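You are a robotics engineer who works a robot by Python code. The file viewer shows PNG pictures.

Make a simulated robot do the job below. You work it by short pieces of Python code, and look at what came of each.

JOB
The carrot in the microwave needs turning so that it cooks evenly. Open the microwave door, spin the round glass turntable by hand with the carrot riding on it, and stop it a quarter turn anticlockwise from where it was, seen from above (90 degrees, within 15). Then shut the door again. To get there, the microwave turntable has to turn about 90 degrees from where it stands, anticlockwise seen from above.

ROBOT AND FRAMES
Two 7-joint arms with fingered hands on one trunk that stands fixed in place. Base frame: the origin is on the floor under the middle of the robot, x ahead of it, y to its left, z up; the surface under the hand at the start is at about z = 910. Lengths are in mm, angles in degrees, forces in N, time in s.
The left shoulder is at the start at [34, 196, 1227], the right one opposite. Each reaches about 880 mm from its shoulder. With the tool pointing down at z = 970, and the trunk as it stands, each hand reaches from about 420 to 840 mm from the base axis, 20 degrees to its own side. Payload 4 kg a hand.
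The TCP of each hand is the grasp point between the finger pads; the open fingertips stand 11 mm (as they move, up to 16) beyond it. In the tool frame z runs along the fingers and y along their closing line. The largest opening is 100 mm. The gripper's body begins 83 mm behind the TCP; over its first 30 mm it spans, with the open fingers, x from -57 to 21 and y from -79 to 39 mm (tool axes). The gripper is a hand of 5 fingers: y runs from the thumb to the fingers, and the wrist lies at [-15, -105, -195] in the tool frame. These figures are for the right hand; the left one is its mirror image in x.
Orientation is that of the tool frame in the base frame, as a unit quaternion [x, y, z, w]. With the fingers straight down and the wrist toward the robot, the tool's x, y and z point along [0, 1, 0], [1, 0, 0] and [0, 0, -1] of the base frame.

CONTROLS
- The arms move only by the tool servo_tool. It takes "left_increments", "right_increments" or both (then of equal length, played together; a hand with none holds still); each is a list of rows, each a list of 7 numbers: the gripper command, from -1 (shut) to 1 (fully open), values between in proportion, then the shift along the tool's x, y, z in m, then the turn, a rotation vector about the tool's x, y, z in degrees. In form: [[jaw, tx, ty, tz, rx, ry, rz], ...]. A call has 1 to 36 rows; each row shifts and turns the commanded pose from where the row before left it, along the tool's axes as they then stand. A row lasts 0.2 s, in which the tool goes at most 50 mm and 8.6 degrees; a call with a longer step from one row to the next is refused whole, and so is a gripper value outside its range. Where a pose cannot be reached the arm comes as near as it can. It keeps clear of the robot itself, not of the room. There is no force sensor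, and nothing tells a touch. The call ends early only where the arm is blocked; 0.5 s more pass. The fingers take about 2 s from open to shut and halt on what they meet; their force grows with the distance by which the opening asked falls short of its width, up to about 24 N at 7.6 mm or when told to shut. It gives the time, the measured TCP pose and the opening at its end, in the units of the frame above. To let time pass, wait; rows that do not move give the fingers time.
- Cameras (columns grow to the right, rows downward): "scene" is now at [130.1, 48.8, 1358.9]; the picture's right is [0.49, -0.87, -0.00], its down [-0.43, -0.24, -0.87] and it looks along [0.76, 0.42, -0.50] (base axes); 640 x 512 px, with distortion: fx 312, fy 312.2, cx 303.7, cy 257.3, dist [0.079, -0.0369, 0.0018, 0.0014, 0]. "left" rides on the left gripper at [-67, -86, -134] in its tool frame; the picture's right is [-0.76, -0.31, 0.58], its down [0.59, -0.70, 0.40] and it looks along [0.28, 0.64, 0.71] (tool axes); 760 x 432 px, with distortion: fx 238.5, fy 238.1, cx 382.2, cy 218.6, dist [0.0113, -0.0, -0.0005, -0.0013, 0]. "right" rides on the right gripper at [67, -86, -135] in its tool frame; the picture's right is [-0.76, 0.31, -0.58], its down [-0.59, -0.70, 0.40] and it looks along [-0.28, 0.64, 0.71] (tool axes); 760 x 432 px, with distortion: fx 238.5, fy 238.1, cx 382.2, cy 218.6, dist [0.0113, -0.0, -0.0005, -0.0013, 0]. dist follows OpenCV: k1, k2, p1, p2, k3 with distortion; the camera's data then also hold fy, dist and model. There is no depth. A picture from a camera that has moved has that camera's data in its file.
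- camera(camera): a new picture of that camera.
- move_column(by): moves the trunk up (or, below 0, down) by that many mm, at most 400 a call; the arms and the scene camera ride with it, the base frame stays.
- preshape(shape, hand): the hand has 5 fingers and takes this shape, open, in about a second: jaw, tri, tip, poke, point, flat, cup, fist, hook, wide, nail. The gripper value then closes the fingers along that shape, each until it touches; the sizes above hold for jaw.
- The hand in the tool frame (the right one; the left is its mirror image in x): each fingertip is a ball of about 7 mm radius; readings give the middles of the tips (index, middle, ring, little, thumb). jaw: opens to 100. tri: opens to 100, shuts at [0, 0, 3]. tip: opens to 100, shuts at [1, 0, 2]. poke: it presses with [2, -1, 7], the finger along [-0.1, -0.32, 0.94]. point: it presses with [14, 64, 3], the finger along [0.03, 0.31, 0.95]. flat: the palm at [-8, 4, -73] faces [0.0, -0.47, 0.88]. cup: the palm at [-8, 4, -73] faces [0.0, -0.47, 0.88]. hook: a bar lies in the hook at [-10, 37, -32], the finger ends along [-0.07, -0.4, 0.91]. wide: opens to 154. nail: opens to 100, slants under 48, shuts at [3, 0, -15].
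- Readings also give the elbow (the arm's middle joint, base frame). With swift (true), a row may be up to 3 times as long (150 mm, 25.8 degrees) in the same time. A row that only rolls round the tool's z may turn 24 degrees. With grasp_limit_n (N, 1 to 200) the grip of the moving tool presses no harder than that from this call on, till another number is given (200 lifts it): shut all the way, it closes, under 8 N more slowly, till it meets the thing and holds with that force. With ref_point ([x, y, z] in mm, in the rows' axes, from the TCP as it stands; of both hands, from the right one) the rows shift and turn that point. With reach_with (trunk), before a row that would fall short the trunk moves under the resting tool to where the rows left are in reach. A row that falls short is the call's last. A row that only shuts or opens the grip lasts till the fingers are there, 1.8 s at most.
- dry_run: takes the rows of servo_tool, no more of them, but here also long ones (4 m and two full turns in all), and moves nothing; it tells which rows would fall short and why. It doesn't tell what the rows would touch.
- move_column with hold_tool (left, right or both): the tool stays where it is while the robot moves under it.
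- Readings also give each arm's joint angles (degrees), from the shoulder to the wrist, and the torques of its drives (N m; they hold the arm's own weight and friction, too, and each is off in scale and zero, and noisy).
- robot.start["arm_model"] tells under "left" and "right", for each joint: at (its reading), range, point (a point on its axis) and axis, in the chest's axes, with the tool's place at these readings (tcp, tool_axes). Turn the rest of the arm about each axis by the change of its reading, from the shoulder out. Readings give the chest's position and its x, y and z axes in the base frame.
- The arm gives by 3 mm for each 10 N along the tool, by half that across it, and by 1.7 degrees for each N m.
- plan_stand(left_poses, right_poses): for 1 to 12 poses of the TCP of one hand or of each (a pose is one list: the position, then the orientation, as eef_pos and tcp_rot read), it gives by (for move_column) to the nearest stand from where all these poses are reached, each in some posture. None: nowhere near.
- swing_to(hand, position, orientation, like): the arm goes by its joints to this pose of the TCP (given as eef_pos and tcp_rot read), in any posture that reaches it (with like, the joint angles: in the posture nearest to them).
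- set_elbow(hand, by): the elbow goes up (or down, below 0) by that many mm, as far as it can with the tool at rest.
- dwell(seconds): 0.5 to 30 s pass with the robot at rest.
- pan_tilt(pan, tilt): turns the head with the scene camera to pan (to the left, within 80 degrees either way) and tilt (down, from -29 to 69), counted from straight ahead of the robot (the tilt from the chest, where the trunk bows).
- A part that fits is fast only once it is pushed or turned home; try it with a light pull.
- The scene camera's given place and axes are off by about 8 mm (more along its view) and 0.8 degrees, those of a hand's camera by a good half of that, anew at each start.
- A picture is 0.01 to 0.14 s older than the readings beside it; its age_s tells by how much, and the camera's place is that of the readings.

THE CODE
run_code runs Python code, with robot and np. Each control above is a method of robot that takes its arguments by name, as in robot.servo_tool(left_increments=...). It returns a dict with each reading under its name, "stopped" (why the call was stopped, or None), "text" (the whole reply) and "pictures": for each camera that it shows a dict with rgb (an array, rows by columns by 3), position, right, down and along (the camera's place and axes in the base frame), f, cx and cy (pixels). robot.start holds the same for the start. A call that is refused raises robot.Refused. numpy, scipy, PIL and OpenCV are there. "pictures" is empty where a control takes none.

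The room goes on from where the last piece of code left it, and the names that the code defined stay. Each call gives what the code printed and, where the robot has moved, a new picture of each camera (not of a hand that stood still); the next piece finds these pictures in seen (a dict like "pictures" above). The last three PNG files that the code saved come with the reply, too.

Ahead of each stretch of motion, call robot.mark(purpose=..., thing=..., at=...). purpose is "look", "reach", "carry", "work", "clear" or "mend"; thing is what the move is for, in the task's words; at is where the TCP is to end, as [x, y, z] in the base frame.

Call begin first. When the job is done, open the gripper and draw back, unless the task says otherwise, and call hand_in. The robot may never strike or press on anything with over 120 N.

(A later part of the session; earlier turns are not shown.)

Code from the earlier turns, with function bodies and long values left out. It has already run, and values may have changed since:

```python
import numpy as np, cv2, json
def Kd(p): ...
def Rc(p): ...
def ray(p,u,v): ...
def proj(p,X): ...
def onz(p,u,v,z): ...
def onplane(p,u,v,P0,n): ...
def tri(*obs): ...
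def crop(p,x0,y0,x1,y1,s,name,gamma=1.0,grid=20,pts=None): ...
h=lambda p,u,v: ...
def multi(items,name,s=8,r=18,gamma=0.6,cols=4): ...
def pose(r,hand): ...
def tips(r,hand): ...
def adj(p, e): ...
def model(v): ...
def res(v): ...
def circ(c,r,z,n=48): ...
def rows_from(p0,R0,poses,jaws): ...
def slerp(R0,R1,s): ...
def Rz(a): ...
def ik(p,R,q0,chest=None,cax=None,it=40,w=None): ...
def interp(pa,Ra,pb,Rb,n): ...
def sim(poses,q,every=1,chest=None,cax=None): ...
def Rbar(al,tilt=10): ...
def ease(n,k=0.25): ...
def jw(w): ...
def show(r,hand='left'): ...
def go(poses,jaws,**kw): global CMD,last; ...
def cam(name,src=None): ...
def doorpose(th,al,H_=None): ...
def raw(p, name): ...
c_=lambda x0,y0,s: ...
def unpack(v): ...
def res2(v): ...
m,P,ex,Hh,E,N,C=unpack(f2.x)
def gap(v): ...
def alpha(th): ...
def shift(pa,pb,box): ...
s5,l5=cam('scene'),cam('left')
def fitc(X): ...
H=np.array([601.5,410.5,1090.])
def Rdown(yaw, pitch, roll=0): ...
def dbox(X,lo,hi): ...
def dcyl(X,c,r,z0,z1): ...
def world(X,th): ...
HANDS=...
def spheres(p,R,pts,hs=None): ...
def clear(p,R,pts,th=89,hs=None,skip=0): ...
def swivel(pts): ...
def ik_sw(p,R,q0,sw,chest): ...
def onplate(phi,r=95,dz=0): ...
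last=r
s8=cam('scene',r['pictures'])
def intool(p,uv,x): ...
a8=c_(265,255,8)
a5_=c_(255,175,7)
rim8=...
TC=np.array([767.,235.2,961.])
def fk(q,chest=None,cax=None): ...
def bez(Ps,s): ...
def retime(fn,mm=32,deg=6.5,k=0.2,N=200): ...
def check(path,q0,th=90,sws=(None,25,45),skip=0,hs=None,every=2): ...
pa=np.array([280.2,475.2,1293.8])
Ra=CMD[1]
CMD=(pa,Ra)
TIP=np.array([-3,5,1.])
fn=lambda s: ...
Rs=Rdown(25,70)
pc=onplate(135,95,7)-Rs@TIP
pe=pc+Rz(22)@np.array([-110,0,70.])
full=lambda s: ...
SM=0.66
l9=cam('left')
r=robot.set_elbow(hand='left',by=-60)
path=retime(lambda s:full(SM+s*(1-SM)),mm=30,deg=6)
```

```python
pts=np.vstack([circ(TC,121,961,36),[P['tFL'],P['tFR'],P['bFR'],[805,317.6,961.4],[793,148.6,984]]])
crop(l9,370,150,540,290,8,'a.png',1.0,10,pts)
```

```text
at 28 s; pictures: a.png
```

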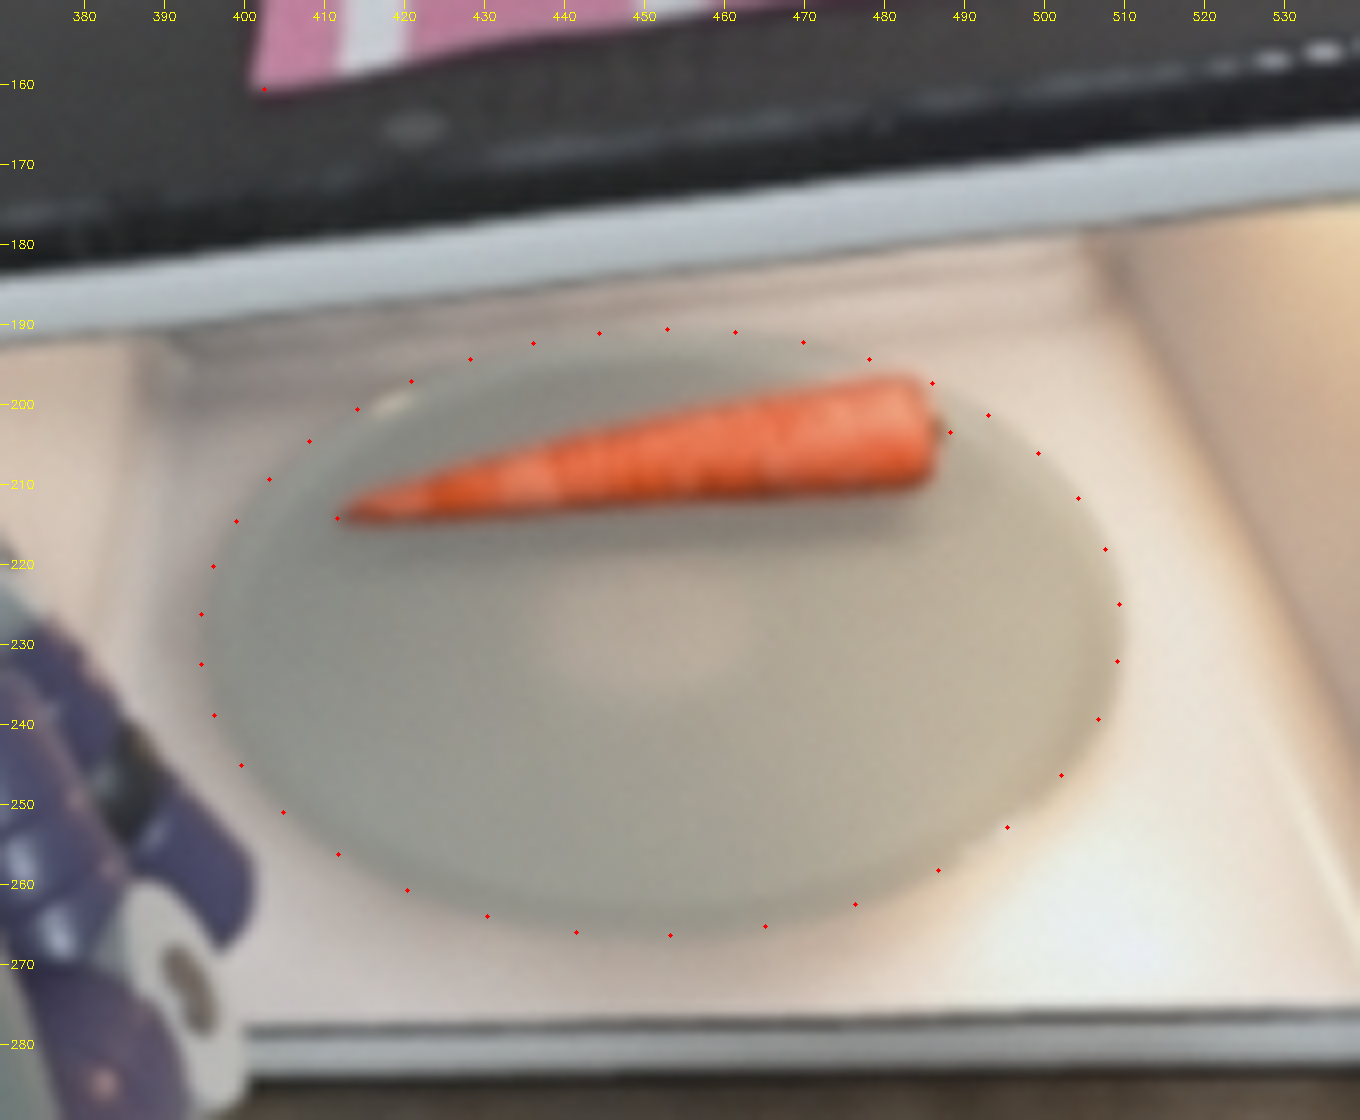

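```python
a9=c_(370,150,8)
ctip0=tri((s8,*a8(577,467)),(s5,*a5_(582,568)),(l9,*a9(340,517)));cst0=tri((s8,*a8(1042,598)),(s5,*a5_(1055,645)),(l9,*a9(940,430)))
print(ctip0,cst0,np.degrees(np.arctan2(*(cst0[0]-ctip0[0])[1::-1])))
TIP=np.array([-3,1,0.]);RAD=98
def spin(phi,dz):
    R=Rdown(np.interp(phi,[135,225,240],[22,-8,-16]),70);return onplate(phi,RAD,7+dz)-R@TIP,R
ph,Rh=spin(135,10);p1,R1=CMD
fn=lambda s:(bez([p1,[520,255,1140],[590,250,1015],ph],s),slerp(R1,Rh,min(1,s*1.6)))
path=retime(fn,mm=32,deg=6,k=0.3)
HP=HANDS.copy();HP[1]=[-6,14,-35,13];HP[2]=[12,20,-35,16];HP[3]=[38,15,-38,16];HP[4]=[-12,-15,-45,16]
check(path+[spin(f_,0) for f_ in range(135,241,15)],r['left_joint angles'],sws=(None,35),skip=1,hs=HP,every=1)
print(robot.dry_run(left_increments=rows_from(p1,R1,path+[spin(f_,0) for f_ in range(135,241,15)],-1))['text'][:40])
```

```text
(array([804.2, 316.9, 962.5]), array([0.2, 0.2, 0.2])) (array([798.8, 149.6, 980.2]), array([0.8, 1. , 0.4])) -91.8360467135868
0 [ 473.  287. 1192.] [  5.  25.  13. 132.  28. -83.  38.] sw24 door(42, 3) door(42, 3) | sw34 door(42, 3) door(42, 3)
1 [ 482.  281. 1181.] [  5.  25.  10. 130.  24. -82.  38.] sw24 door(43, 3) door(43, 3) | sw34 door(43, 3) door(43, 3)
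2 [ 495.  275. 1164.] [  6.  24.   6. 128.  17. -80.  37.] sw24 door(43, 18) door(43, 18) | sw34 door(37, 18) door(37, 18)
3 [ 513.  269. 1141.] [  7.  22.   1. 124.  10. -77.  37.] sw23 door(45, 19) door(45, 19) | sw34 door(29, 19) door(29, 19)
4 [ 531.  265. 1117.] [  8.  21.  -3. 119.   3. -74.  37.] sw23 door(49, 19) door(49, 19) | sw35 door(26, 19) door(26, 19)
5 [ 550.  264. 1094.] [ 10.  20.  -7. 114.  -3. -71.  37.] sw22 door(55, 19) door(55, 19) | sw35 door(27, 19) door(27, 19)
6 [ 570.  264. 1071.] [ 12.  18. -10. 107.  -9. -67.  38.] sw22 mw(46, 6) door(60, 8) | sw34 door(31, 20) door(31, 20)
7 [ 590.  267. 1049.] [ 14.  17. -12. 100. -14. -64.  39.] sw21 mw(33, 6) door(63, 8) | sw34 door(31, 20) door(31, 20)
8 [ 612.  272. 1029.] [ 17.  16. -12.  93. -15. -59.  40.] sw21 mw(34, 6) door(58, 8) | sw34 door(30, 20) door(30, 20)
9 [ 634.  279. 1011.] [ 20.  15. -13.  85. -15. -54.  41.] sw21 mw(33, 9) door(51, 8) | sw34 door(29, 21) door(29, 21)
10 [658. 288. 995.] [ 24.  15. -13.  76. -16. -49.  42.] sw21 mw(34, 9) door(49, 8) | sw34 door(26, 21) door(26, 21)
11 [676. 297. 986.] [ 27.  14. -13.  69. -16. -45.  42.] sw21 mw(39, 8) door(50, 10) | sw34 door(26, 21) door(26, 21)
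12 [689. 303. 980.] [ 30.  14. -13.  63. -16. -42.  42.] sw21 mw(32, 8) door(48, 10) | sw34 door(29, 21) door(29, 21)
13 [696. 307. 978.] [ 31.  14. -13.  60. -16. -41.  43.] sw21 mw(29, 8) door(48, 10) | sw34 door(29, 22) door(29, 22)
14 [696. 307. 968.] [ 32.  13. -13.  58. -17. -39.  44.] sw21 mw(29, 8) door(48, 10) | sw34 mw(29, 8) door(32, 22)
15 [680. 287. 968.] [ 28.  15. -15.  65. -12. -39.  39.] sw23 mw(39, 4) door(52, 21) | sw35 door(29, 21) door(29, 21)
16 [671. 263. 968.] [ 26.  16. -17.  69.  -7. -39.  35.] sw25 mw(39, 4) door(50, 21) | sw35 door(30, 21) door(30, 21)
17 [668. 238. 968.] [ 26.  17. -20.  70.  -3. -38.  32.] sw28 mw(39, 4) door(50, 21) | sw35 door(34, 21) door(34, 21)
18 [671. 213. 968.] [ 27.  17. -23.  69.   1. -36.  28.] sw30 mw(39, 4) door(49, 21) | sw35 door(39, 21) door(39, 21)
19 [681. 189. 968.] [ 30.  17. -27.  66.   7. -33.  24.] sw32 bottle(34, 13) door(50, 22) | sw35 bottle(34, 13) door(44, 22)
20 [697. 169. 968.] [ 35.  17. -32.  60.  15. -29.  19.] sw36 bottle(35, 13) door(45, 22) | sw35 bottle(35, 13) door(48, 22)
21 [718. 153. 968.] [ 44.  19. -44.  49.  38. -21.   4.] sw48 mw(30, 15) door(42, 22) | sw34 mw(30, 15) door(58, 22)
every row is in reach
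left fingertips at
at 28 s; pictures: scene
```

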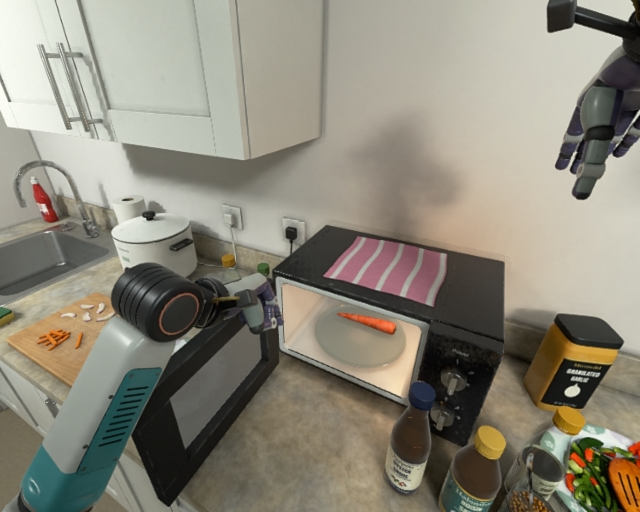

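```python
r=go(path,-1);print(r['left_fingertips'],tips(r,'left')[0],'swivel',swivel(fk(r['left_joint angles'])[2]));rh=r
```

```text
rows 14 max step 30.060944371027855 4.39103767953089
t 30.8 stopped None tcp [696.7, 306.5, 980.1] w 0.0 
 q [31.4, 13.4, -12.0, 60.7, -16.1, -40.6, 41.5] 
 tau [16.97, 2.57, 2.75, 7.64, -0.6, 0.7, 0.05] elbow [221.5, 267.6, 1154.8] chest [1.1, 0.7, 1426.7]
 err [ 1.  -0.4  2.4] [-0.1 -0.2  0. ]
[[-3.0, 1.1, -0.2], [8.5, -11.0, -31.5], [22.4, -14.9, -41.1], [35.4, -16.3, -48.2], [-6.0, -2.7, -39.2]] [698.7 304.1 980.7] swivel 20.375530575082063
at 31 s; pictures: scene, left
```

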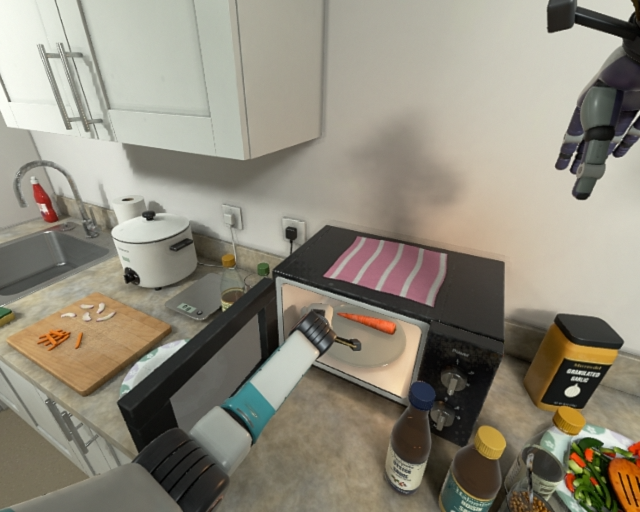

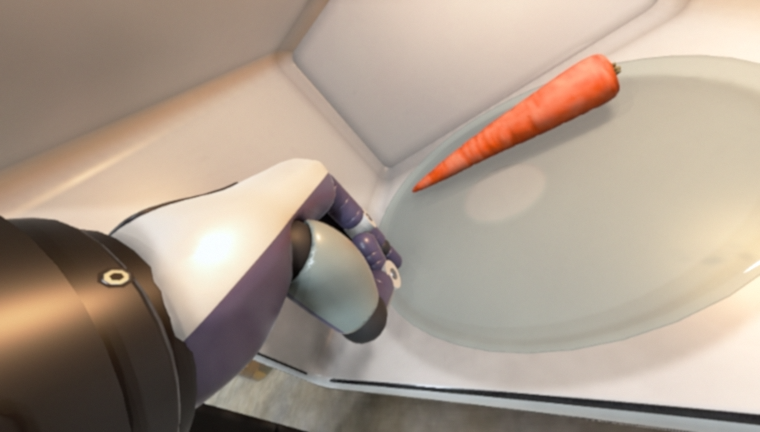

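```python
l10=cam('left')
pts=np.vstack([circ(TC,121,961,72),tips(rh,'left')[:1],[ctip0[0],cst0[0]]])
crop(l10,360,40,760,380,3.5,'a.png',1.8,20,pts) if False else None
im=l10['rgb'][40:380,360:760].astype(float);im=np.clip((im-110)*2.2,0,255).astype(np.uint8)
q=dict(l10);q['rgb']=l10['rgb'].copy();q['rgb'][40:380,360:760]=im
crop(q,360,40,760,380,4,'a.png',1.0,20,pts)
```

```text
at 31 s; pictures: a.png
```

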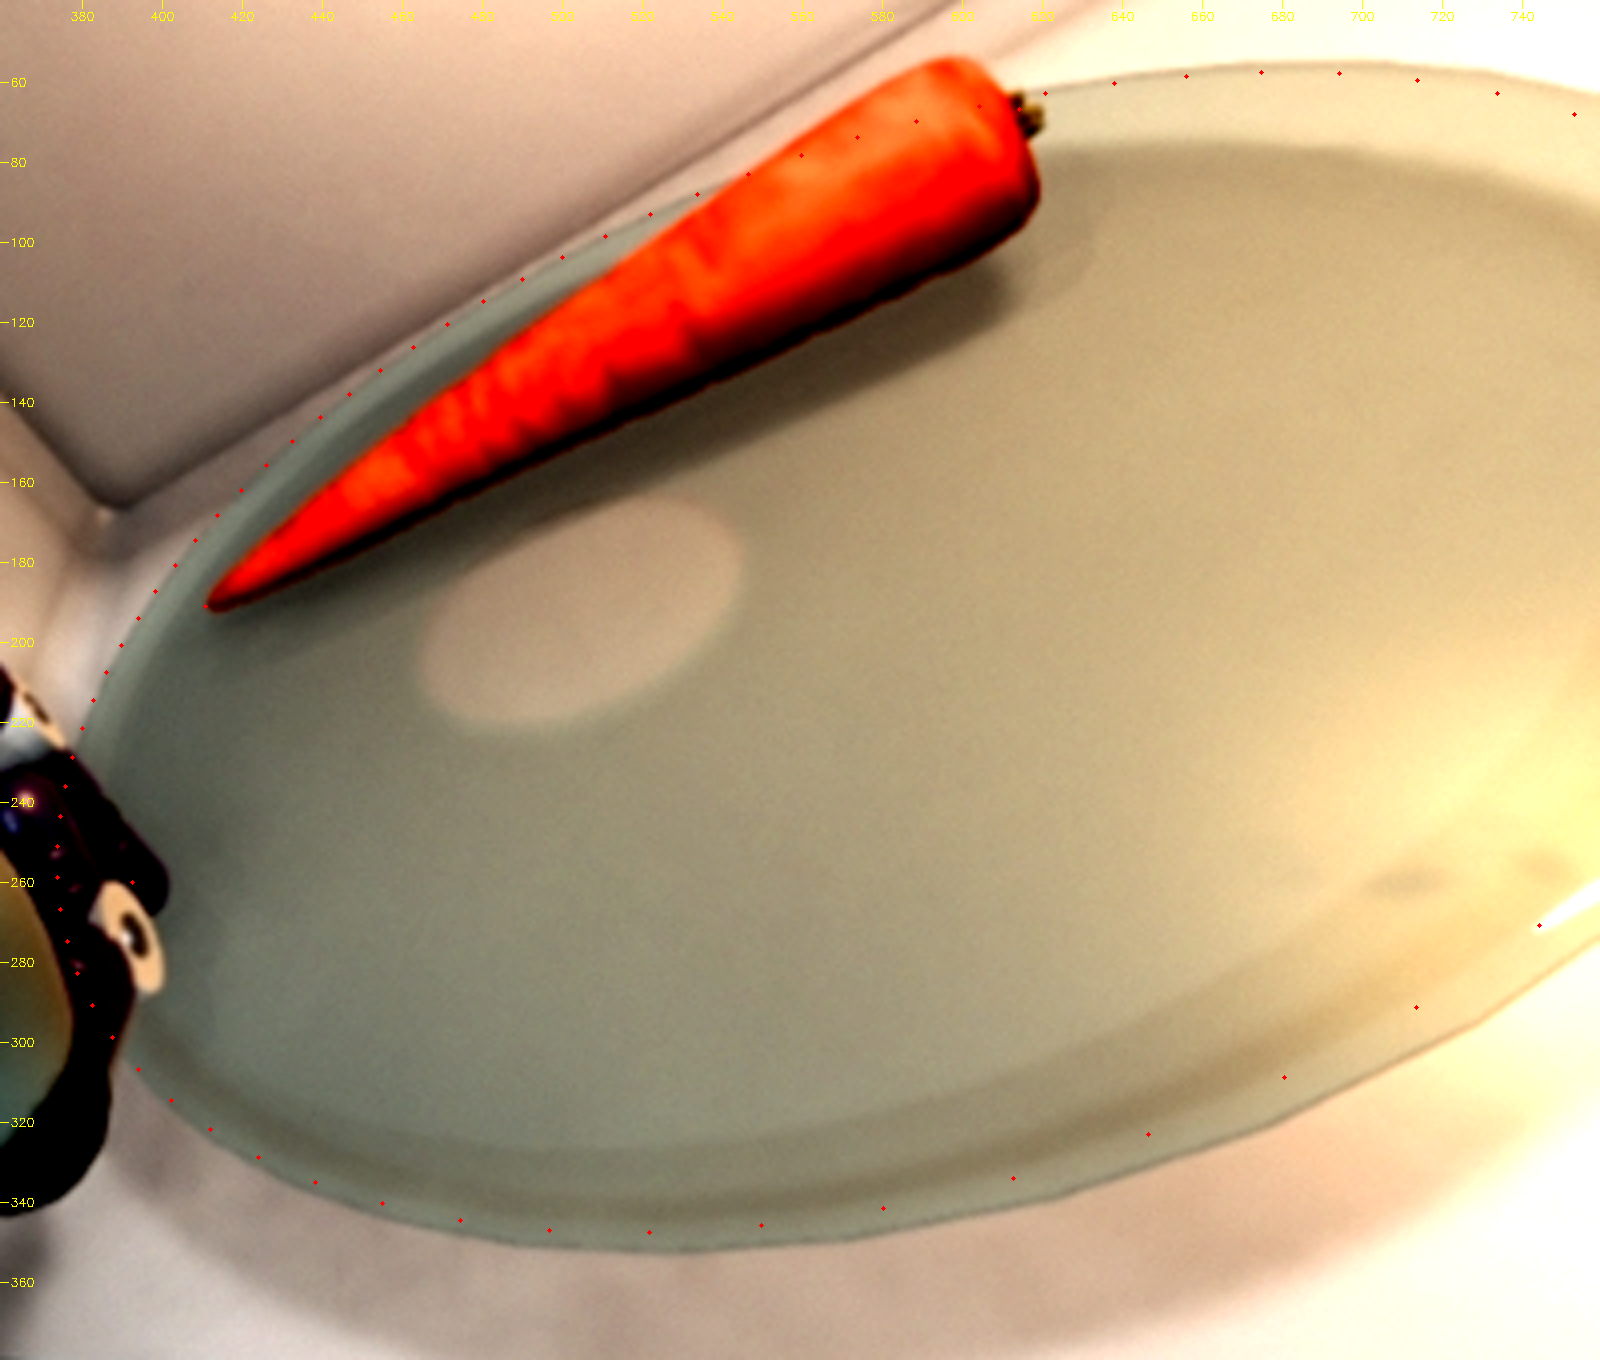

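```python
a10=c_(360,40,4)
rim10=[a10(*q) for q in [(90,715),(150,595),(300,425),(480,295),(680,197),(1060,88),(1200,67),(1360,62),(1500,74),(1595,95),(1595,940),(1480,1022),(1275,1123),(1060,1196),(850,1239),(670,1252),(520,1245),(385,1218),(275,1180),(180,1122),(125,1060)]]
fl10=[a10(*q) for q in [(1060,148),(1200,143),(1380,158),(1500,183),(1595,218),(480,1143),(600,1150),(800,1130),(1000,1080),(1200,990),(300,1095),(130,705),(200,575)]]
hub10=[a10(*q) for q in [(417,665),(435,600),(500,545),(650,495),(720,518),(745,570),(715,640),(620,710),(520,735),(445,718)]]
for z in (950,953,956,959,962,965):
    print(z,*[np.r_[fitc(X)[0],fitc(X)[1:]] for X in [np.array([onz(l10,*q,z) for q in L]) for L in (rim10,fl10,hub10)]],'s8',np.r_[fitc(np.array([onz(s8,*q,z) for q in rim8]))[0]])
print(tri((s8,*a8(577,467)),(l9,*a9(340,517)),(l10,*a10(208,606))),tri((s8,*a8(1042,598)),(l9,*a9(940,430)),(l10,*a10(1025,118))))
```

```text
950 [782.7 238.  134.6   1.4] [777.2 235.2 117.9   1.4] [763.2 234.1  30.8   0.5] s8 [778.4 238.4]
953 [778.6 237.2 131.5   1.4] [773.3 234.4 115.2   1.4] [759.5 233.3  30.1   0.5] s8 [775.2 237.5]
956 [774.5 236.4 128.5   1.4] [769.3 233.6 112.5   1.4] [755.9 232.6  29.4   0.5] s8 [772.  236.5]
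959 [770.4 235.5 125.4   1.3] [765.3 232.9 109.8   1.3] [752.2 231.8  28.7   0.5] s8 [768.8 235.6]
962 [766.3 234.7 122.3   1.3] [761.4 232.1 107.1   1.3] [748.6 231.1  28.    0.5] s8 [765.6 234.7]
965 [762.2 233.9 119.2   1.3] [757.4 231.3 104.5   1.3] [745.  230.3  27.3   0.4] s8 [762.4 233.8]
(array([805.1, 317. , 961.8]), array([0.4, 0.2, 0.2])) (array([799.1, 149.7, 979. ]), array([0.4, 0.8, 0.8]))
at 31 s; pictures: none, as the robot has not moved
```

```python
TC=np.array([766.5,234.7,959.]);RAD=96
# the arm reads about 2.3 mm higher than my commanded pose
CMD=(CMD[0]+np.array([0.6,-0.5,2.3]),CMD[1])
p1,R1=CMD;p2,R2=spin(135,-2.0)
print(p1,p2)
r=go([(p1+(p2-p1)*s,R2) for s in (0.3,0.6,0.8,0.92,1.0)],-1);print(r['left_fingertips'],tips(r,'left')[0])
```

```text
[696.3 306.4 980. ] [696.6 305.  963.7]
rows 5 max step 4.909275477567947 4.742636052793814e-15
t 32.1 stopped None tcp [697.1, 304.9, 968.3] w 0.0 
 q [31.7, 12.5, -11.7, 57.7, -18.5, -38.0, 43.4] 
 tau [13.38, 0.28, 1.08, 5.23, -0.08, 0.31, 0.0] elbow [221.5, 266.3, 1156.1] chest [0.6, 0.2, 1427.1]
 err [ 0.5 -0.1  4.6] [-0.6 -0.1 -0.2]
[[-2.9, 1.4, -0.2], [8.5, -11.0, -31.5], [22.4, -14.9, -41.1], [35.4, -16.3, -48.2], [-6.0, -2.7, -39.2]] [699.3 302.7 969. ]
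at 32 s; pictures: scene, left
```

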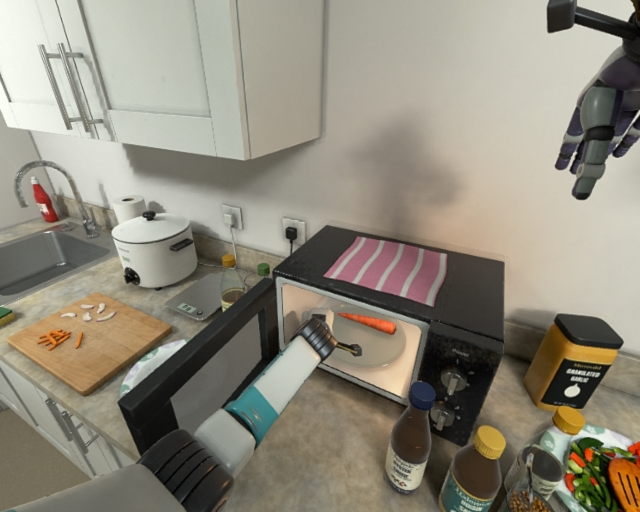

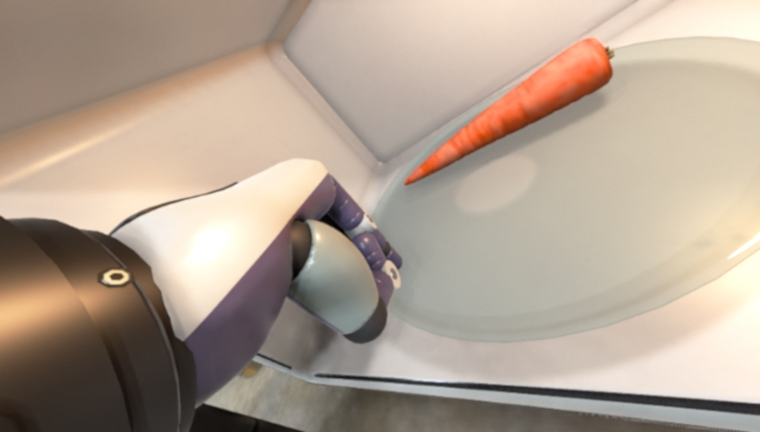

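```python
l11=cam('left')
robot.mark(purpose='work',thing='microwave turntable',at=list(map(float,spin(225,0)[0])))
r=go([spin(135+45*s,-2.0) for s in ease(9,0.35)],-1);print(r['left_fingertips'][0],tips(r,'left')[0])
```

```text
rows 9 max step 11.065460545080107 2.2198731501057147
t 34.3 stopped None tcp [669.7, 236.4, 968.0] w 0.0 
 q [25.7, 16.2, -18.9, 69.7, -3.7, -37.3, 31.3] 
 tau [11.98, 3.09, 2.1, 5.05, -0.19, 0.05, -0.12] elbow [190.7, 282.2, 1141.0] chest [1.0, -0.2, 1427.1]
 err [ 0.5 -1.2  4.3] [-0.1 -0.2 -0.1]
[-3.4, -0.2, 0.4] [670.1 233.  967.6]
at 34 s; pictures: scene, left
```

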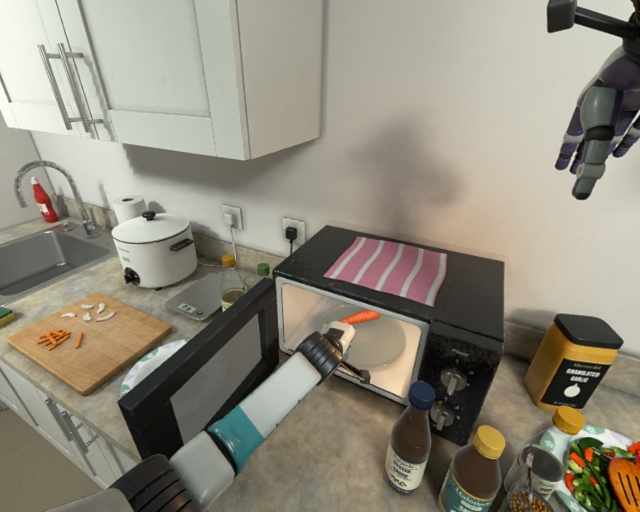

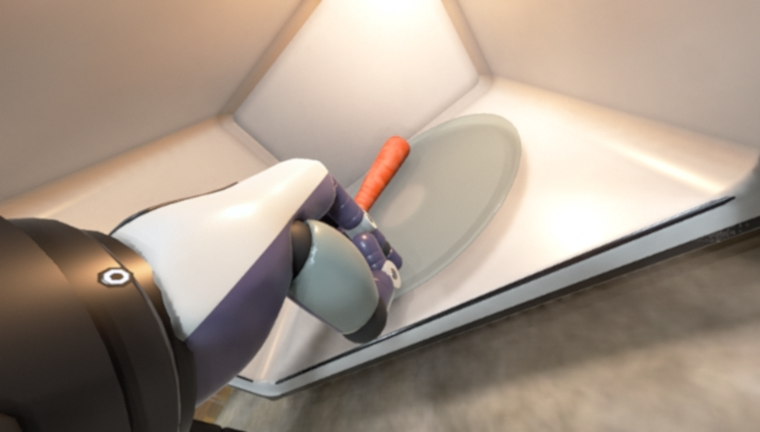

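```python
CT=np.array([805.1,317,961.8]);CS=np.array([799.1,149.7,979.])
def carrot(ang):
    A=TC+Rz(ang)@(CT-TC);B=TC+Rz(ang)@(CS-TC);return A,B
def cmask(p):
    im=p['rgb'].astype(float);return (im[...,0]>1.55*im[...,1])&(im[...,0]>110)&(im[...,0]>1.9*im[...,2])
def cmodel(p,ang):
    A,B=carrot(ang);M=np.zeros(p['rgb'].shape[:2],np.uint8);u=(B-A)/np.linalg.norm(B-A);v=np.cross(u,[0,0,1]);v/=np.linalg.norm(v);w=np.cross(u,v)
    X=np.vstack([A+(B-A)*s+rr*(np.outer(np.cos(t),v)+np.outer(np.sin(t),w)) for s,rr in[(0,1.5),(.15,6),(.5,11.5),(.93,16.5),(.98,12)] for t in [np.linspace(0,6.283,16)]])
    cv2.fillConvexPoly(M,cv2.convexHull(np.round(proj(p,X)*8).astype(np.int32)),1,shift=3);return M>0
def cangle(p,rng):
    m=cmask(p);sc_=[(m&cmodel(p,a)).sum() for a in rng];sc_=np.array(sc_);good=np.array(rng)[sc_>=0.97*sc_.max()];return good.mean(),good.min(),good.max(),int(sc_.max()),int(m.sum())
def overlay(p,ang,box,s,name):
    q=dict(p);im=p['rgb'].copy();A,B=carrot(ang);crop(q,*box,s,name,1.0,20,np.vstack([[A+(B-A)*t for t in np.linspace(0,1,11)],circ(TC,122,962,36)]))
s12,l12=cam('scene'),cam('left')
rng=np.arange(-20,120,0.5)
print('before',cangle(s8,rng),cangle(l11,rng));print('now',cangle(s12,rng),cangle(l12,rng))
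overlay(l12,45,(320,90,560,320),4,'a.png');overlay(s12,45,(290,280,430,400),7,'b.png')
```

```text
before (np.float64(2.25), np.float64(-0.5), np.float64(5.0), 466, 2812) (np.float64(-1.5), np.float64(-6.5), np.float64(3.5), 6043, 6799)
now (np.float64(51.5), np.float64(47.0), np.float64(55.5), 305, 2735) (np.float64(50.708333333333336), np.float64(47.5), np.float64(53.5), 1671, 1727)
at 34 s; pictures: a.png, b.png
```

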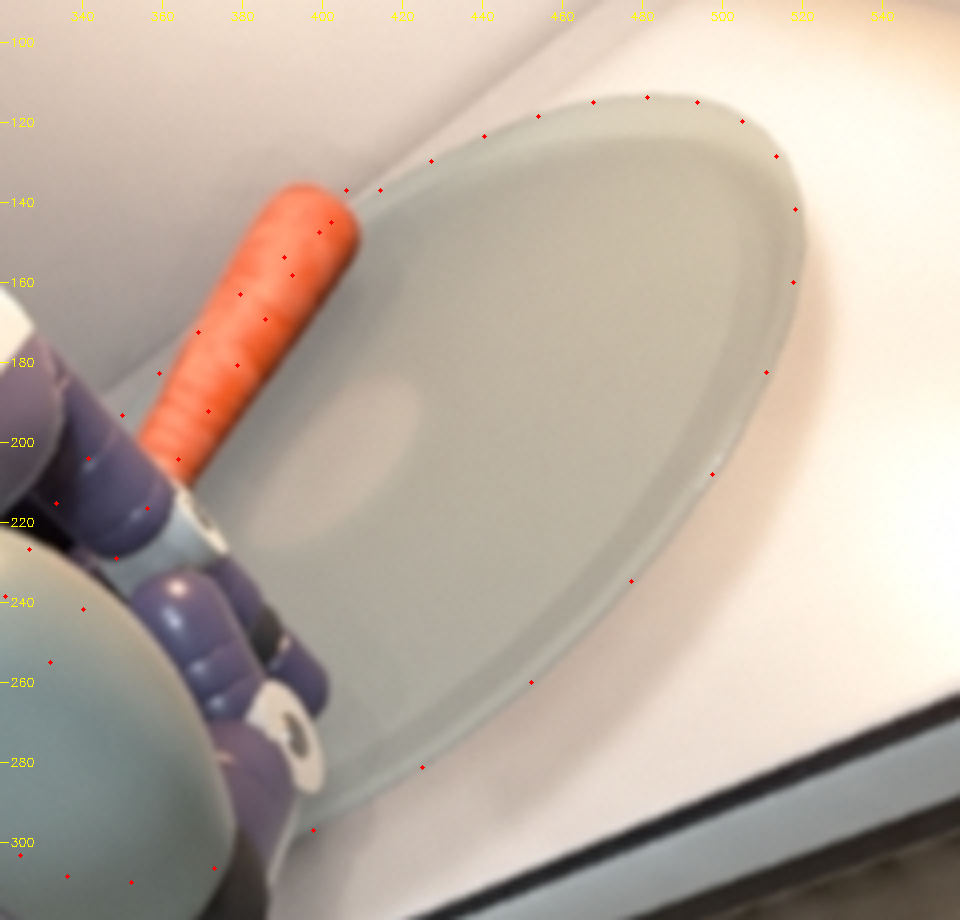

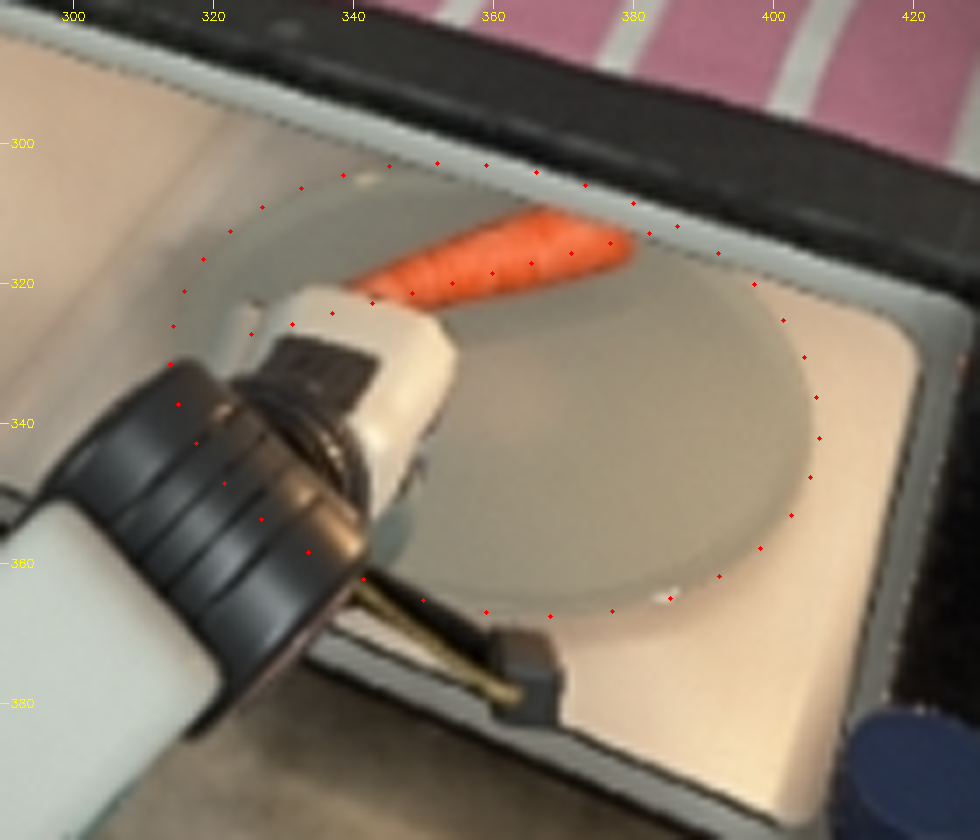

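```python
def axisfit(p,ang0,tr=(0.25,0.9)):
    # sample the two outline edges across the carrot, back-project their middles to the axis height
    im=p['rgb'].astype(np.float32);red=(im[...,0]-im[...,1])/(im[...,0]+im[...,1]+1)
    A,B=carrot(ang0);out=[]
    for t in np.linspace(*tr,14):
        X=A+(B-A)*t;c=proj(p,X)[0];d=proj(p,X+(B-A)*0.02)[0]-c;d/=np.linalg.norm(d);n=np.array([-d[1],d[0]])
        sc_=p['f']/((X-p['position'])@p['along']);ss=np.linspace(-30,30,241)*sc_
        uv=(c+np.outer(ss,n)).astype(np.float32);v=cv2.remap(red,uv[None,:,0],uv[None,:,1],cv2.INTER_LINEAR)[0]
        m=v>0.24
        if m.sum()<8 or m[0] or m[-1]: continue
        i=np.where(m)[0];mid=c+n*(ss[i[0]]+ss[i[-1]])/2
        out.append(np.r_[onz(p,*mid,X[2]),t,(ss[i[-1]]-ss[i[0]])/sc_])
    o=np.array(out);c=o[:,:2].mean(0);u=np.linalg.svd(o[:,:2]-c)[2][0];u*=np.sign(u@(B-A)[:2])
    return round(np.degrees(np.arctan2(u[1],u[0])),1),'offset from centre',round(float((c-TC[:2])@[-u[1],u[0]]),1),len(o),np.round(o[:,4]).tolist()
for n,p in (('s8',s8),('l9',l9),('l10',l10),('l11',l11)): print(n,axisfit(p,0))
print('s12',axisfit(s12,50,(0.45,0.72)));print('l12',axisfit(l12,50,(0.42,0.82)))
```

```text
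s8 (np.float64(-92.4), 'offset from centre', 39.5, 14, [15.0, 16.0, 18.0, 20.0, 21.0, 23.0, 25.0, 25.0, 27.0, 28.0, 30.0, 30.0, 32.0, 32.0])
l9 (np.float64(-93.2), 'offset from centre', 39.3, 14, [14.0, 15.0, 16.0, 19.0, 20.0, 21.0, 23.0, 24.0, 24.0, 26.0, 27.0, 27.0, 28.0, 28.0])
l10 (np.float64(-93.4), 'offset from centre', 39.0, 14, [15.0, 16.0, 17.0, 19.0, 20.0, 22.0, 24.0, 25.0, 26.0, 27.0, 28.0, 29.0, 30.0, 30.0])
l11 (np.float64(-95.7), 'offset from centre', 41.6, 14, [15.0, 16.0, 17.0, 19.0, 20.0, 22.0, 23.0, 25.0, 26.0, 27.0, 28.0, 29.0, 20.0, 30.0])
s12 (np.float64(-44.8), 'offset from centre', 40.6, 14, [23.0, 23.0, 24.0, 24.0, 26.0, 26.0, 27.0, 27.0, 28.0, 29.0, 29.0, 30.0, 30.0, 30.0])
l12 (np.float64(-46.8), 'offset from centre', 42.4, 14, [20.0, 21.0, 22.0, 22.0, 24.0, 24.0, 25.0, 26.0, 26.0, 27.0, 28.0, 29.0, 29.0, 30.0])
at 34 s; pictures: none, as the robot has not moved
```

```python
r=go([spin(180+43*s,-2.0) for s in ease(9,0.4)],-1);print(r['left_fingertips'][0],tips(r,'left')[0])
t=tips(r,'left')[0]-TC;print(np.degrees(np.arctan2(t[1],t[0]))%360)
```

```text
rows 9 max step 11.279686078826286 2.2395833333333357
t 36.5 stopped None tcp [697.6, 172.9, 968.5] w 0.0 
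 q [33.7, 16.7, -30.0, 60.8, 13.0, -29.2, 18.8] 
 tau [11.25, 0.95, 1.24, 4.2, 0.19, -0.23, -0.09] elbow [228.0, 279.9, 1165.2] chest [1.0, 0.4, 1427.1]
 err [1.9 0.6 4.8] [-0.8  0.3 -0.3]
[-4.0, -6.1, -2.6] [690.5 169.7 968.8]
220.53931576949668
at 37 s; pictures: scene, left
```

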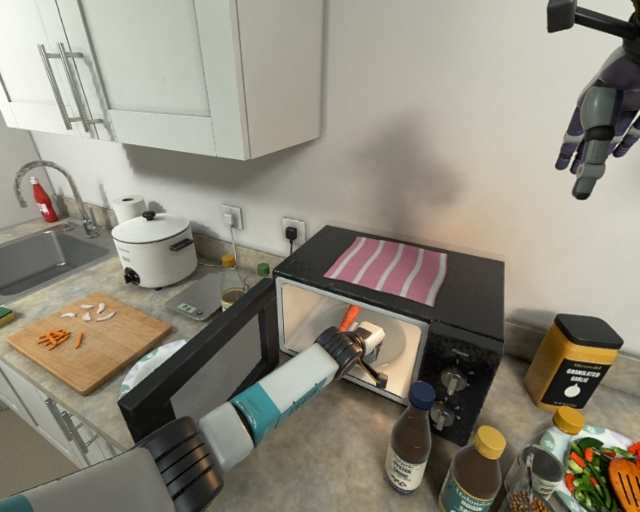

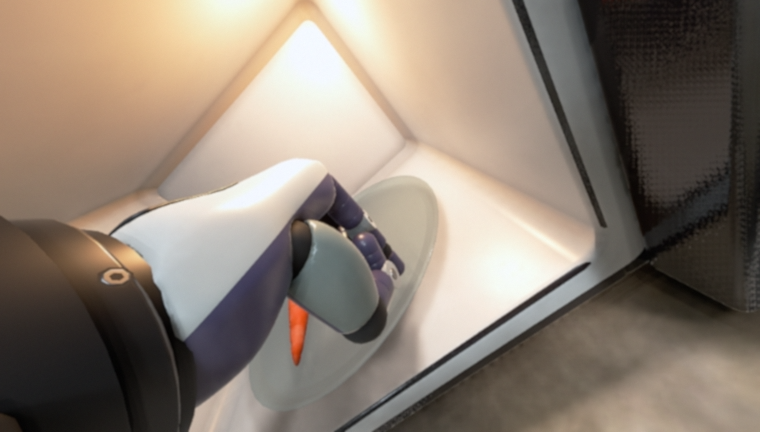

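```python
s13,l13=cam('scene'),cam('left')
print('s13',axisfit(s13,88,(0.4,0.7)));print('l13',axisfit(l13,88,(0.05,0.22)))
overlay(l13,90,(230,260,350,400),7,'a.png');overlay(s13,90,(300,280,420,380),8,'b.png')
X=onz(l13,296.5,366,CT[2]);print(X,np.degrees(np.arctan2(*(X-TC)[1::-1])-np.arctan2(*(CT-TC)[1::-1]))%360,np.linalg.norm((X-TC)[:2]),np.linalg.norm((CT-TC)[:2]))
```

```text
s13 (np.float64(-1.7), 'offset from centre', 40.9, 14, [22.0, 23.0, 23.0, 24.0, 24.0, 25.0, 26.0, 26.0, 27.0, 28.0, 29.0, 29.0, 30.0, 30.0])
l13 (np.float64(1.4), 'offset from centre', 43.7, 14, [9.0, 10.0, 10.0, 11.0, 12.0, 12.0, 13.0, 14.0, 14.0, 14.0, 16.0, 16.0, 17.0, 17.0])
[678.1 274.2 961.8] 91.08037119080008 96.82361549896811 90.90242020980521
at 37 s; pictures: a.png, b.png
```

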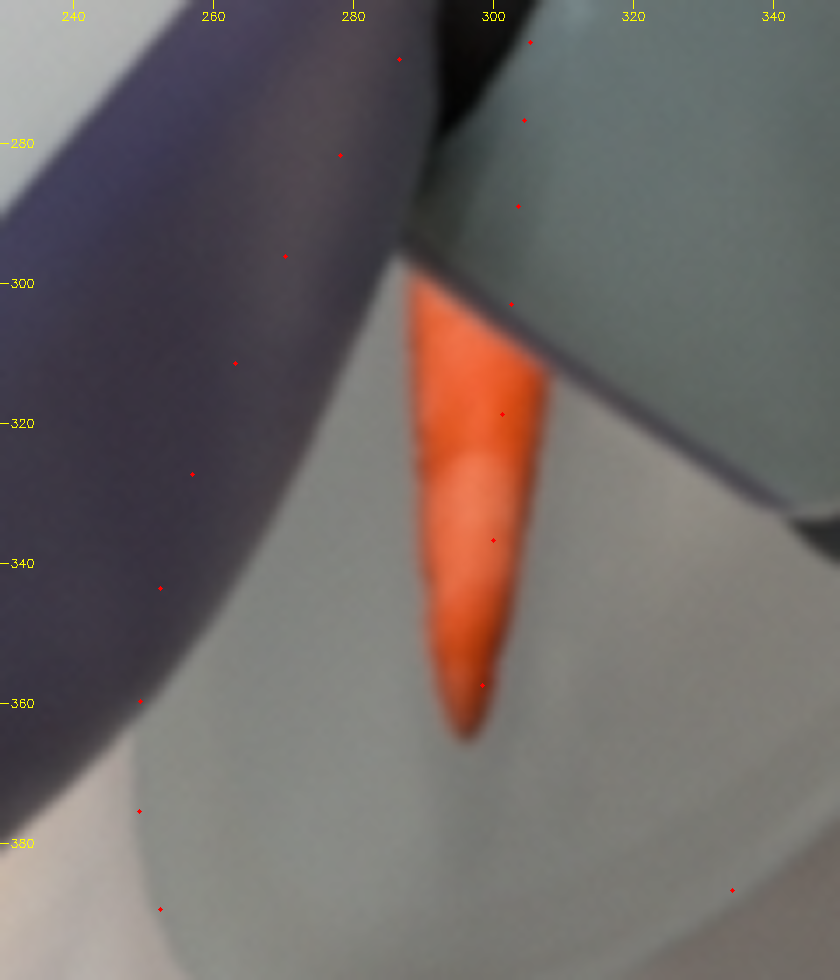

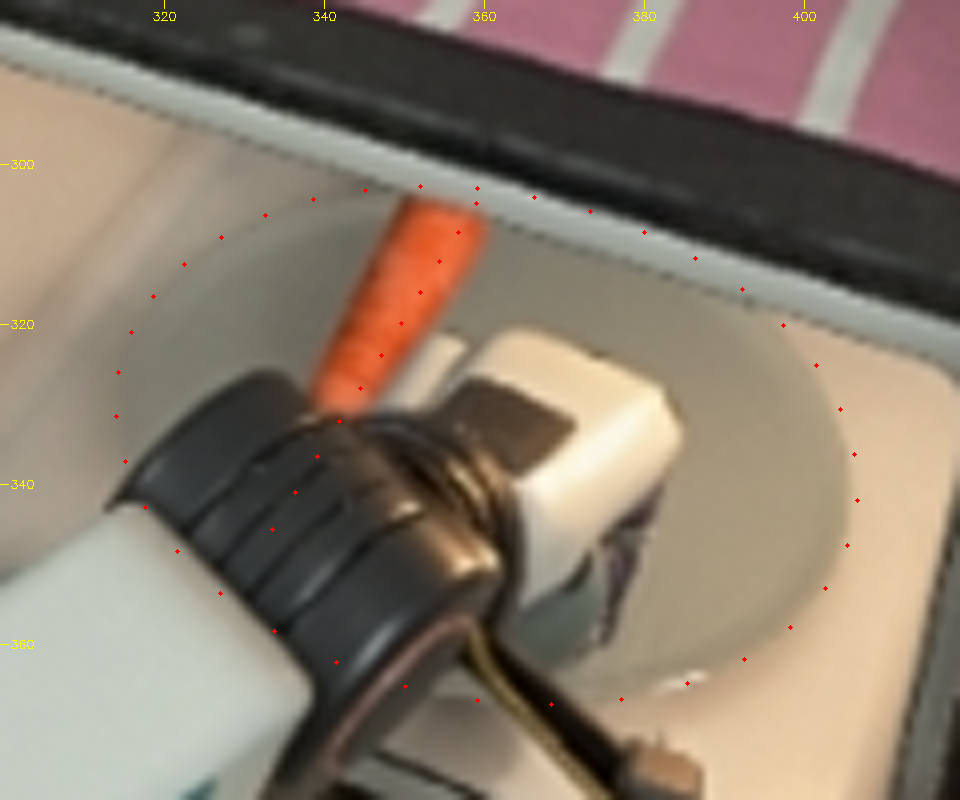

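```python
from scipy.interpolate import CubicSpline
def pushpose(th,extra=0):
    d=np.interp(th,[0,90],[30,22])+1.5+extra
    yaw=np.interp(th,[0,45,90],[-5,-28,-45])
    return np.r_[(H+Rz(-th)@np.array([-d,-235,0]))[:2],1112],Rdown(yaw,75)
p1,R1=CMD
lift=[(p1+np.array([-1.5,0,3.]),R1),(p1+np.array([-3.5,0.3,7.]),R1),(p1+np.array([-6,0.6,15.]),R1)]
pend,Rend=pushpose(90,22)
W=np.array([np.r_[lift[-1][0],-7,70],[640,192,1012,-5,70],[560,212,1100,-3,70],[480,260,1190,-10,72],[410,360,1228,-28,74],[376,440,1212,-41,75],[367,460,1160,-45,75],np.r_[pend,-45,75]])
W[0,3]=np.interp(223,[135,225],[22,-8])
u=np.r_[0,np.cumsum(np.linalg.norm(np.diff(W[:,:3],axis=0),axis=1))];cs=CubicSpline(u/u[-1],W,bc_type='natural')
outp=retime(lambda s:(cs(s)[:3],Rdown(*cs(s)[3:])),mm=38,deg=7,k=0.2)
print(len(outp))
HP=np.vstack([HP,[[10,29,-31,10]]])
check(lift+outp,last['left_joint angles'],sws=(None,45),skip=0,hs=HP,every=1)
ths=90-88*ease(24,0.25);closep=[pushpose(t) for t in ths]
print(robot.dry_run(left_increments=rows_from(p1,R1,lift+outp+closep[3::4],-1))['text'][:200])
```

```text
20
0 [694. 172. 967.] [ 34.  17. -30.  61.  14. -30.  18.] sw35 mw(7, 0) door(47, 23) | sw44 mw(7, 0) door(27, 23)
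1 [692. 173. 971.] [ 33.  17. -30.  62.  14. -31.  19.] sw35 mw(11, 0) door(45, 23) | sw45 mw(11, 0) door(24, 23)
2 [690. 173. 979.] [ 33.  18. -30.  65.  14. -32.  19.] sw35 mw(19, 0) door(42, 23) | sw45 mw(19, 0) door(21, 23)
3 [681. 176. 984.] [ 31.  19. -29.  69.  13. -34.  20.] sw35 mw(24, 0) door(40, 23) | sw45 door(18, 23) door(18, 23)
4 [666. 183. 994.] [ 28.  21. -28.  75.  12. -38.  22.] sw35 mw(32, 9) door(35, 22) | sw44 door(14, 22) door(14, 22)
5 [ 643.  191. 1010.] [ 24.  23. -26.  84.  11. -42.  24.] sw35 mw(26, 9) door(29, 22) | sw45 door(7, 22) door(7, 22)
6 [ 616.  199. 1034.] [ 20.  26. -24.  93.  10. -48.  26.] sw36 door(26, 21) door(26, 21) | sw45 door(6, 21) door(6, 21)
7 [ 591.  204. 1061.] [ 18.  28. -22. 102.  10. -54.  28.] sw37 door(22, 21) door(22, 21) | sw45 door(4, 21) door(4, 21)
8 [ 568.  210. 1090.] [ 16.  31. -20. 110.  11. -59.  29.] sw38 door(21, 21) door(21, 21) | sw44 door(7, 21) door(7, 21)
9 [ 545.  217. 1119.] [ 14.  35. -18. 117.  15. -64.  29.] sw40 door(17, 20) door(17, 20) | sw45 door(12, 20) door(12, 20)
10 [ 522.  228. 1146.] [ 13.  39. -15. 123.  20. -68.  29.] sw43 door(20, 20) door(20, 20) | sw45 door(20, 20) door(20, 20)
11 [ 499.  243. 1172.] [ 11.  44. -10. 128.  27. -69.  28.] sw47 door(36, 20) door(36, 20) | sw45 door(34, 20) door(34, 20)
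12 [ 476.  264. 1193.] [  7.  51.  -4. 131.  37. -67.  26.] sw53 door(67, 20) door(67, 20) | sw44 door(53, 20) door(53, 20)
13 [ 454.  289. 1209.] [ -1.  58.   6. 132.  50. -62.  20.] sw59 door(78, 3) door(78, 3) | sw44 door(75, 19) door(75, 19)
14 [ 433.  318. 1220.] [-13.  63.  20. 130.  64. -57.   9.] sw64 door(69, 0) door(69, 0) | sw45 door(69, 0) door(69, 0)
15 [ 415.  350. 1227.] [-23.  63.  32. 126.  79. -57.  -7.] sw65 door(50, 0) door(50, 0) | sw45 door(50, 0) door(50, 0)
16 [ 399.  384. 1230.] [-26.  61.  40. 120.  91. -61. -22.] sw63 door(42, 0) door(42, 0) | sw44 door(42, 0) door(42, 0)
17 [ 385.  418. 1225.] [-27.  60.  43. 113.  99. -67. -36.] sw61 door(38, 0) door(38, 0) | sw45 door(38, 0) door(38, 0)
18 [ 374.  446. 1205.] [-27.  59.  43. 106. 104. -72. -47.] sw61 door(33, 0) door(33, 0) | sw45 door(33, 0) door(33, 0)
19 [ 368.  459. 1170.] [-26.  58.  40. 102. 105. -73. -56.] sw62 door(36, 0) door(36, 0) | sw45 door(36, 0) door(36, 0)
20 [ 366.  460. 1142.] [-26.  56.  37. 100. 105. -71. -60.] sw63 door(27, 1) door(27, 1) | sw44 door(27, 1) door(27, 1)
21 [ 366.  458. 1122.] [-25.  55.  35.  99. 104. -70. -61.] sw63 door(24, 1) door(24, 1) | sw44 door(24, 1) door(24, 1)
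22 [ 366.  456. 1112.] [-25.  55.  33.  98. 104. -69. -62.] sw64 door(21, 6) door(21, 6) | sw45 door(21, 6) door(21, 6)
every row is in reach
left fingertips at the last pose, as now bent (base frame): [[554.0, 173.0, 1112.0], [543.0, 187.0, 1139.0], [538.0, 202.0, 1146.0], [537.0, 214.0, 1153.0], [548.0, 172.0, 1148.0
at 37 s; pictures: scene
```

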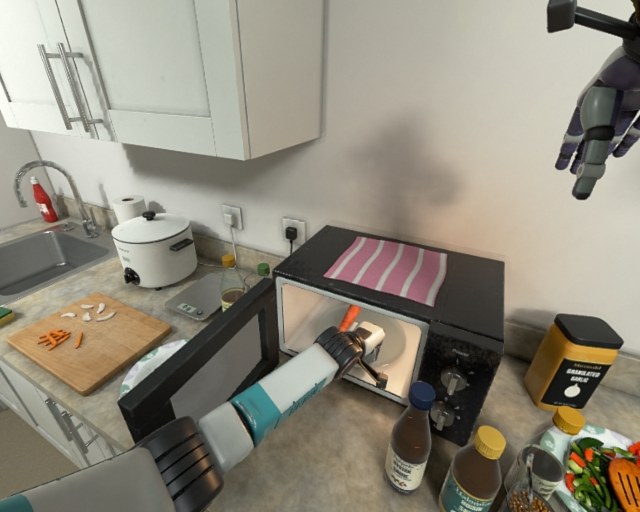

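```python
robot.mark(purpose='clear',thing='microwave turntable',at=list(map(float,lift[-1][0])))
r=go(lift,-1);print(r['left_fingertips'][0],tips(r,'left')[0])
s14=cam('scene',robot.camera(camera='scene')['pictures']);print(axisfit(s14,88,(0.4,0.7)))
```

```text
rows 3 max step 8.386894538504702 0.0
t 37.6 stopped None tcp [690.1, 173.1, 978.0] w 0.0 
 q [33.0, 18.6, -31.5, 64.9, 12.8, -32.0, 21.3] 
 tau [17.83, 2.65, 4.0, 6.82, -0.19, 0.94, -0.04] elbow [221.8, 290.8, 1163.1] chest [0.2, 0.3, 1429.2]
 err [ 0.4  0.2 -0.7] [-0.3  0.3 -0.1]
[-3.5, -2.2, -1.5] [687.1 169.9 978.6]
(np.float64(-4.2), 'offset from centre', 42.5, 14, [18.0, 19.0, 20.0, 20.0, 21.0, 22.0, 22.0, 23.0, 24.0, 25.0, 27.0, 28.0, 30.0, 30.0])
at 38 s; pictures: scene, left
```

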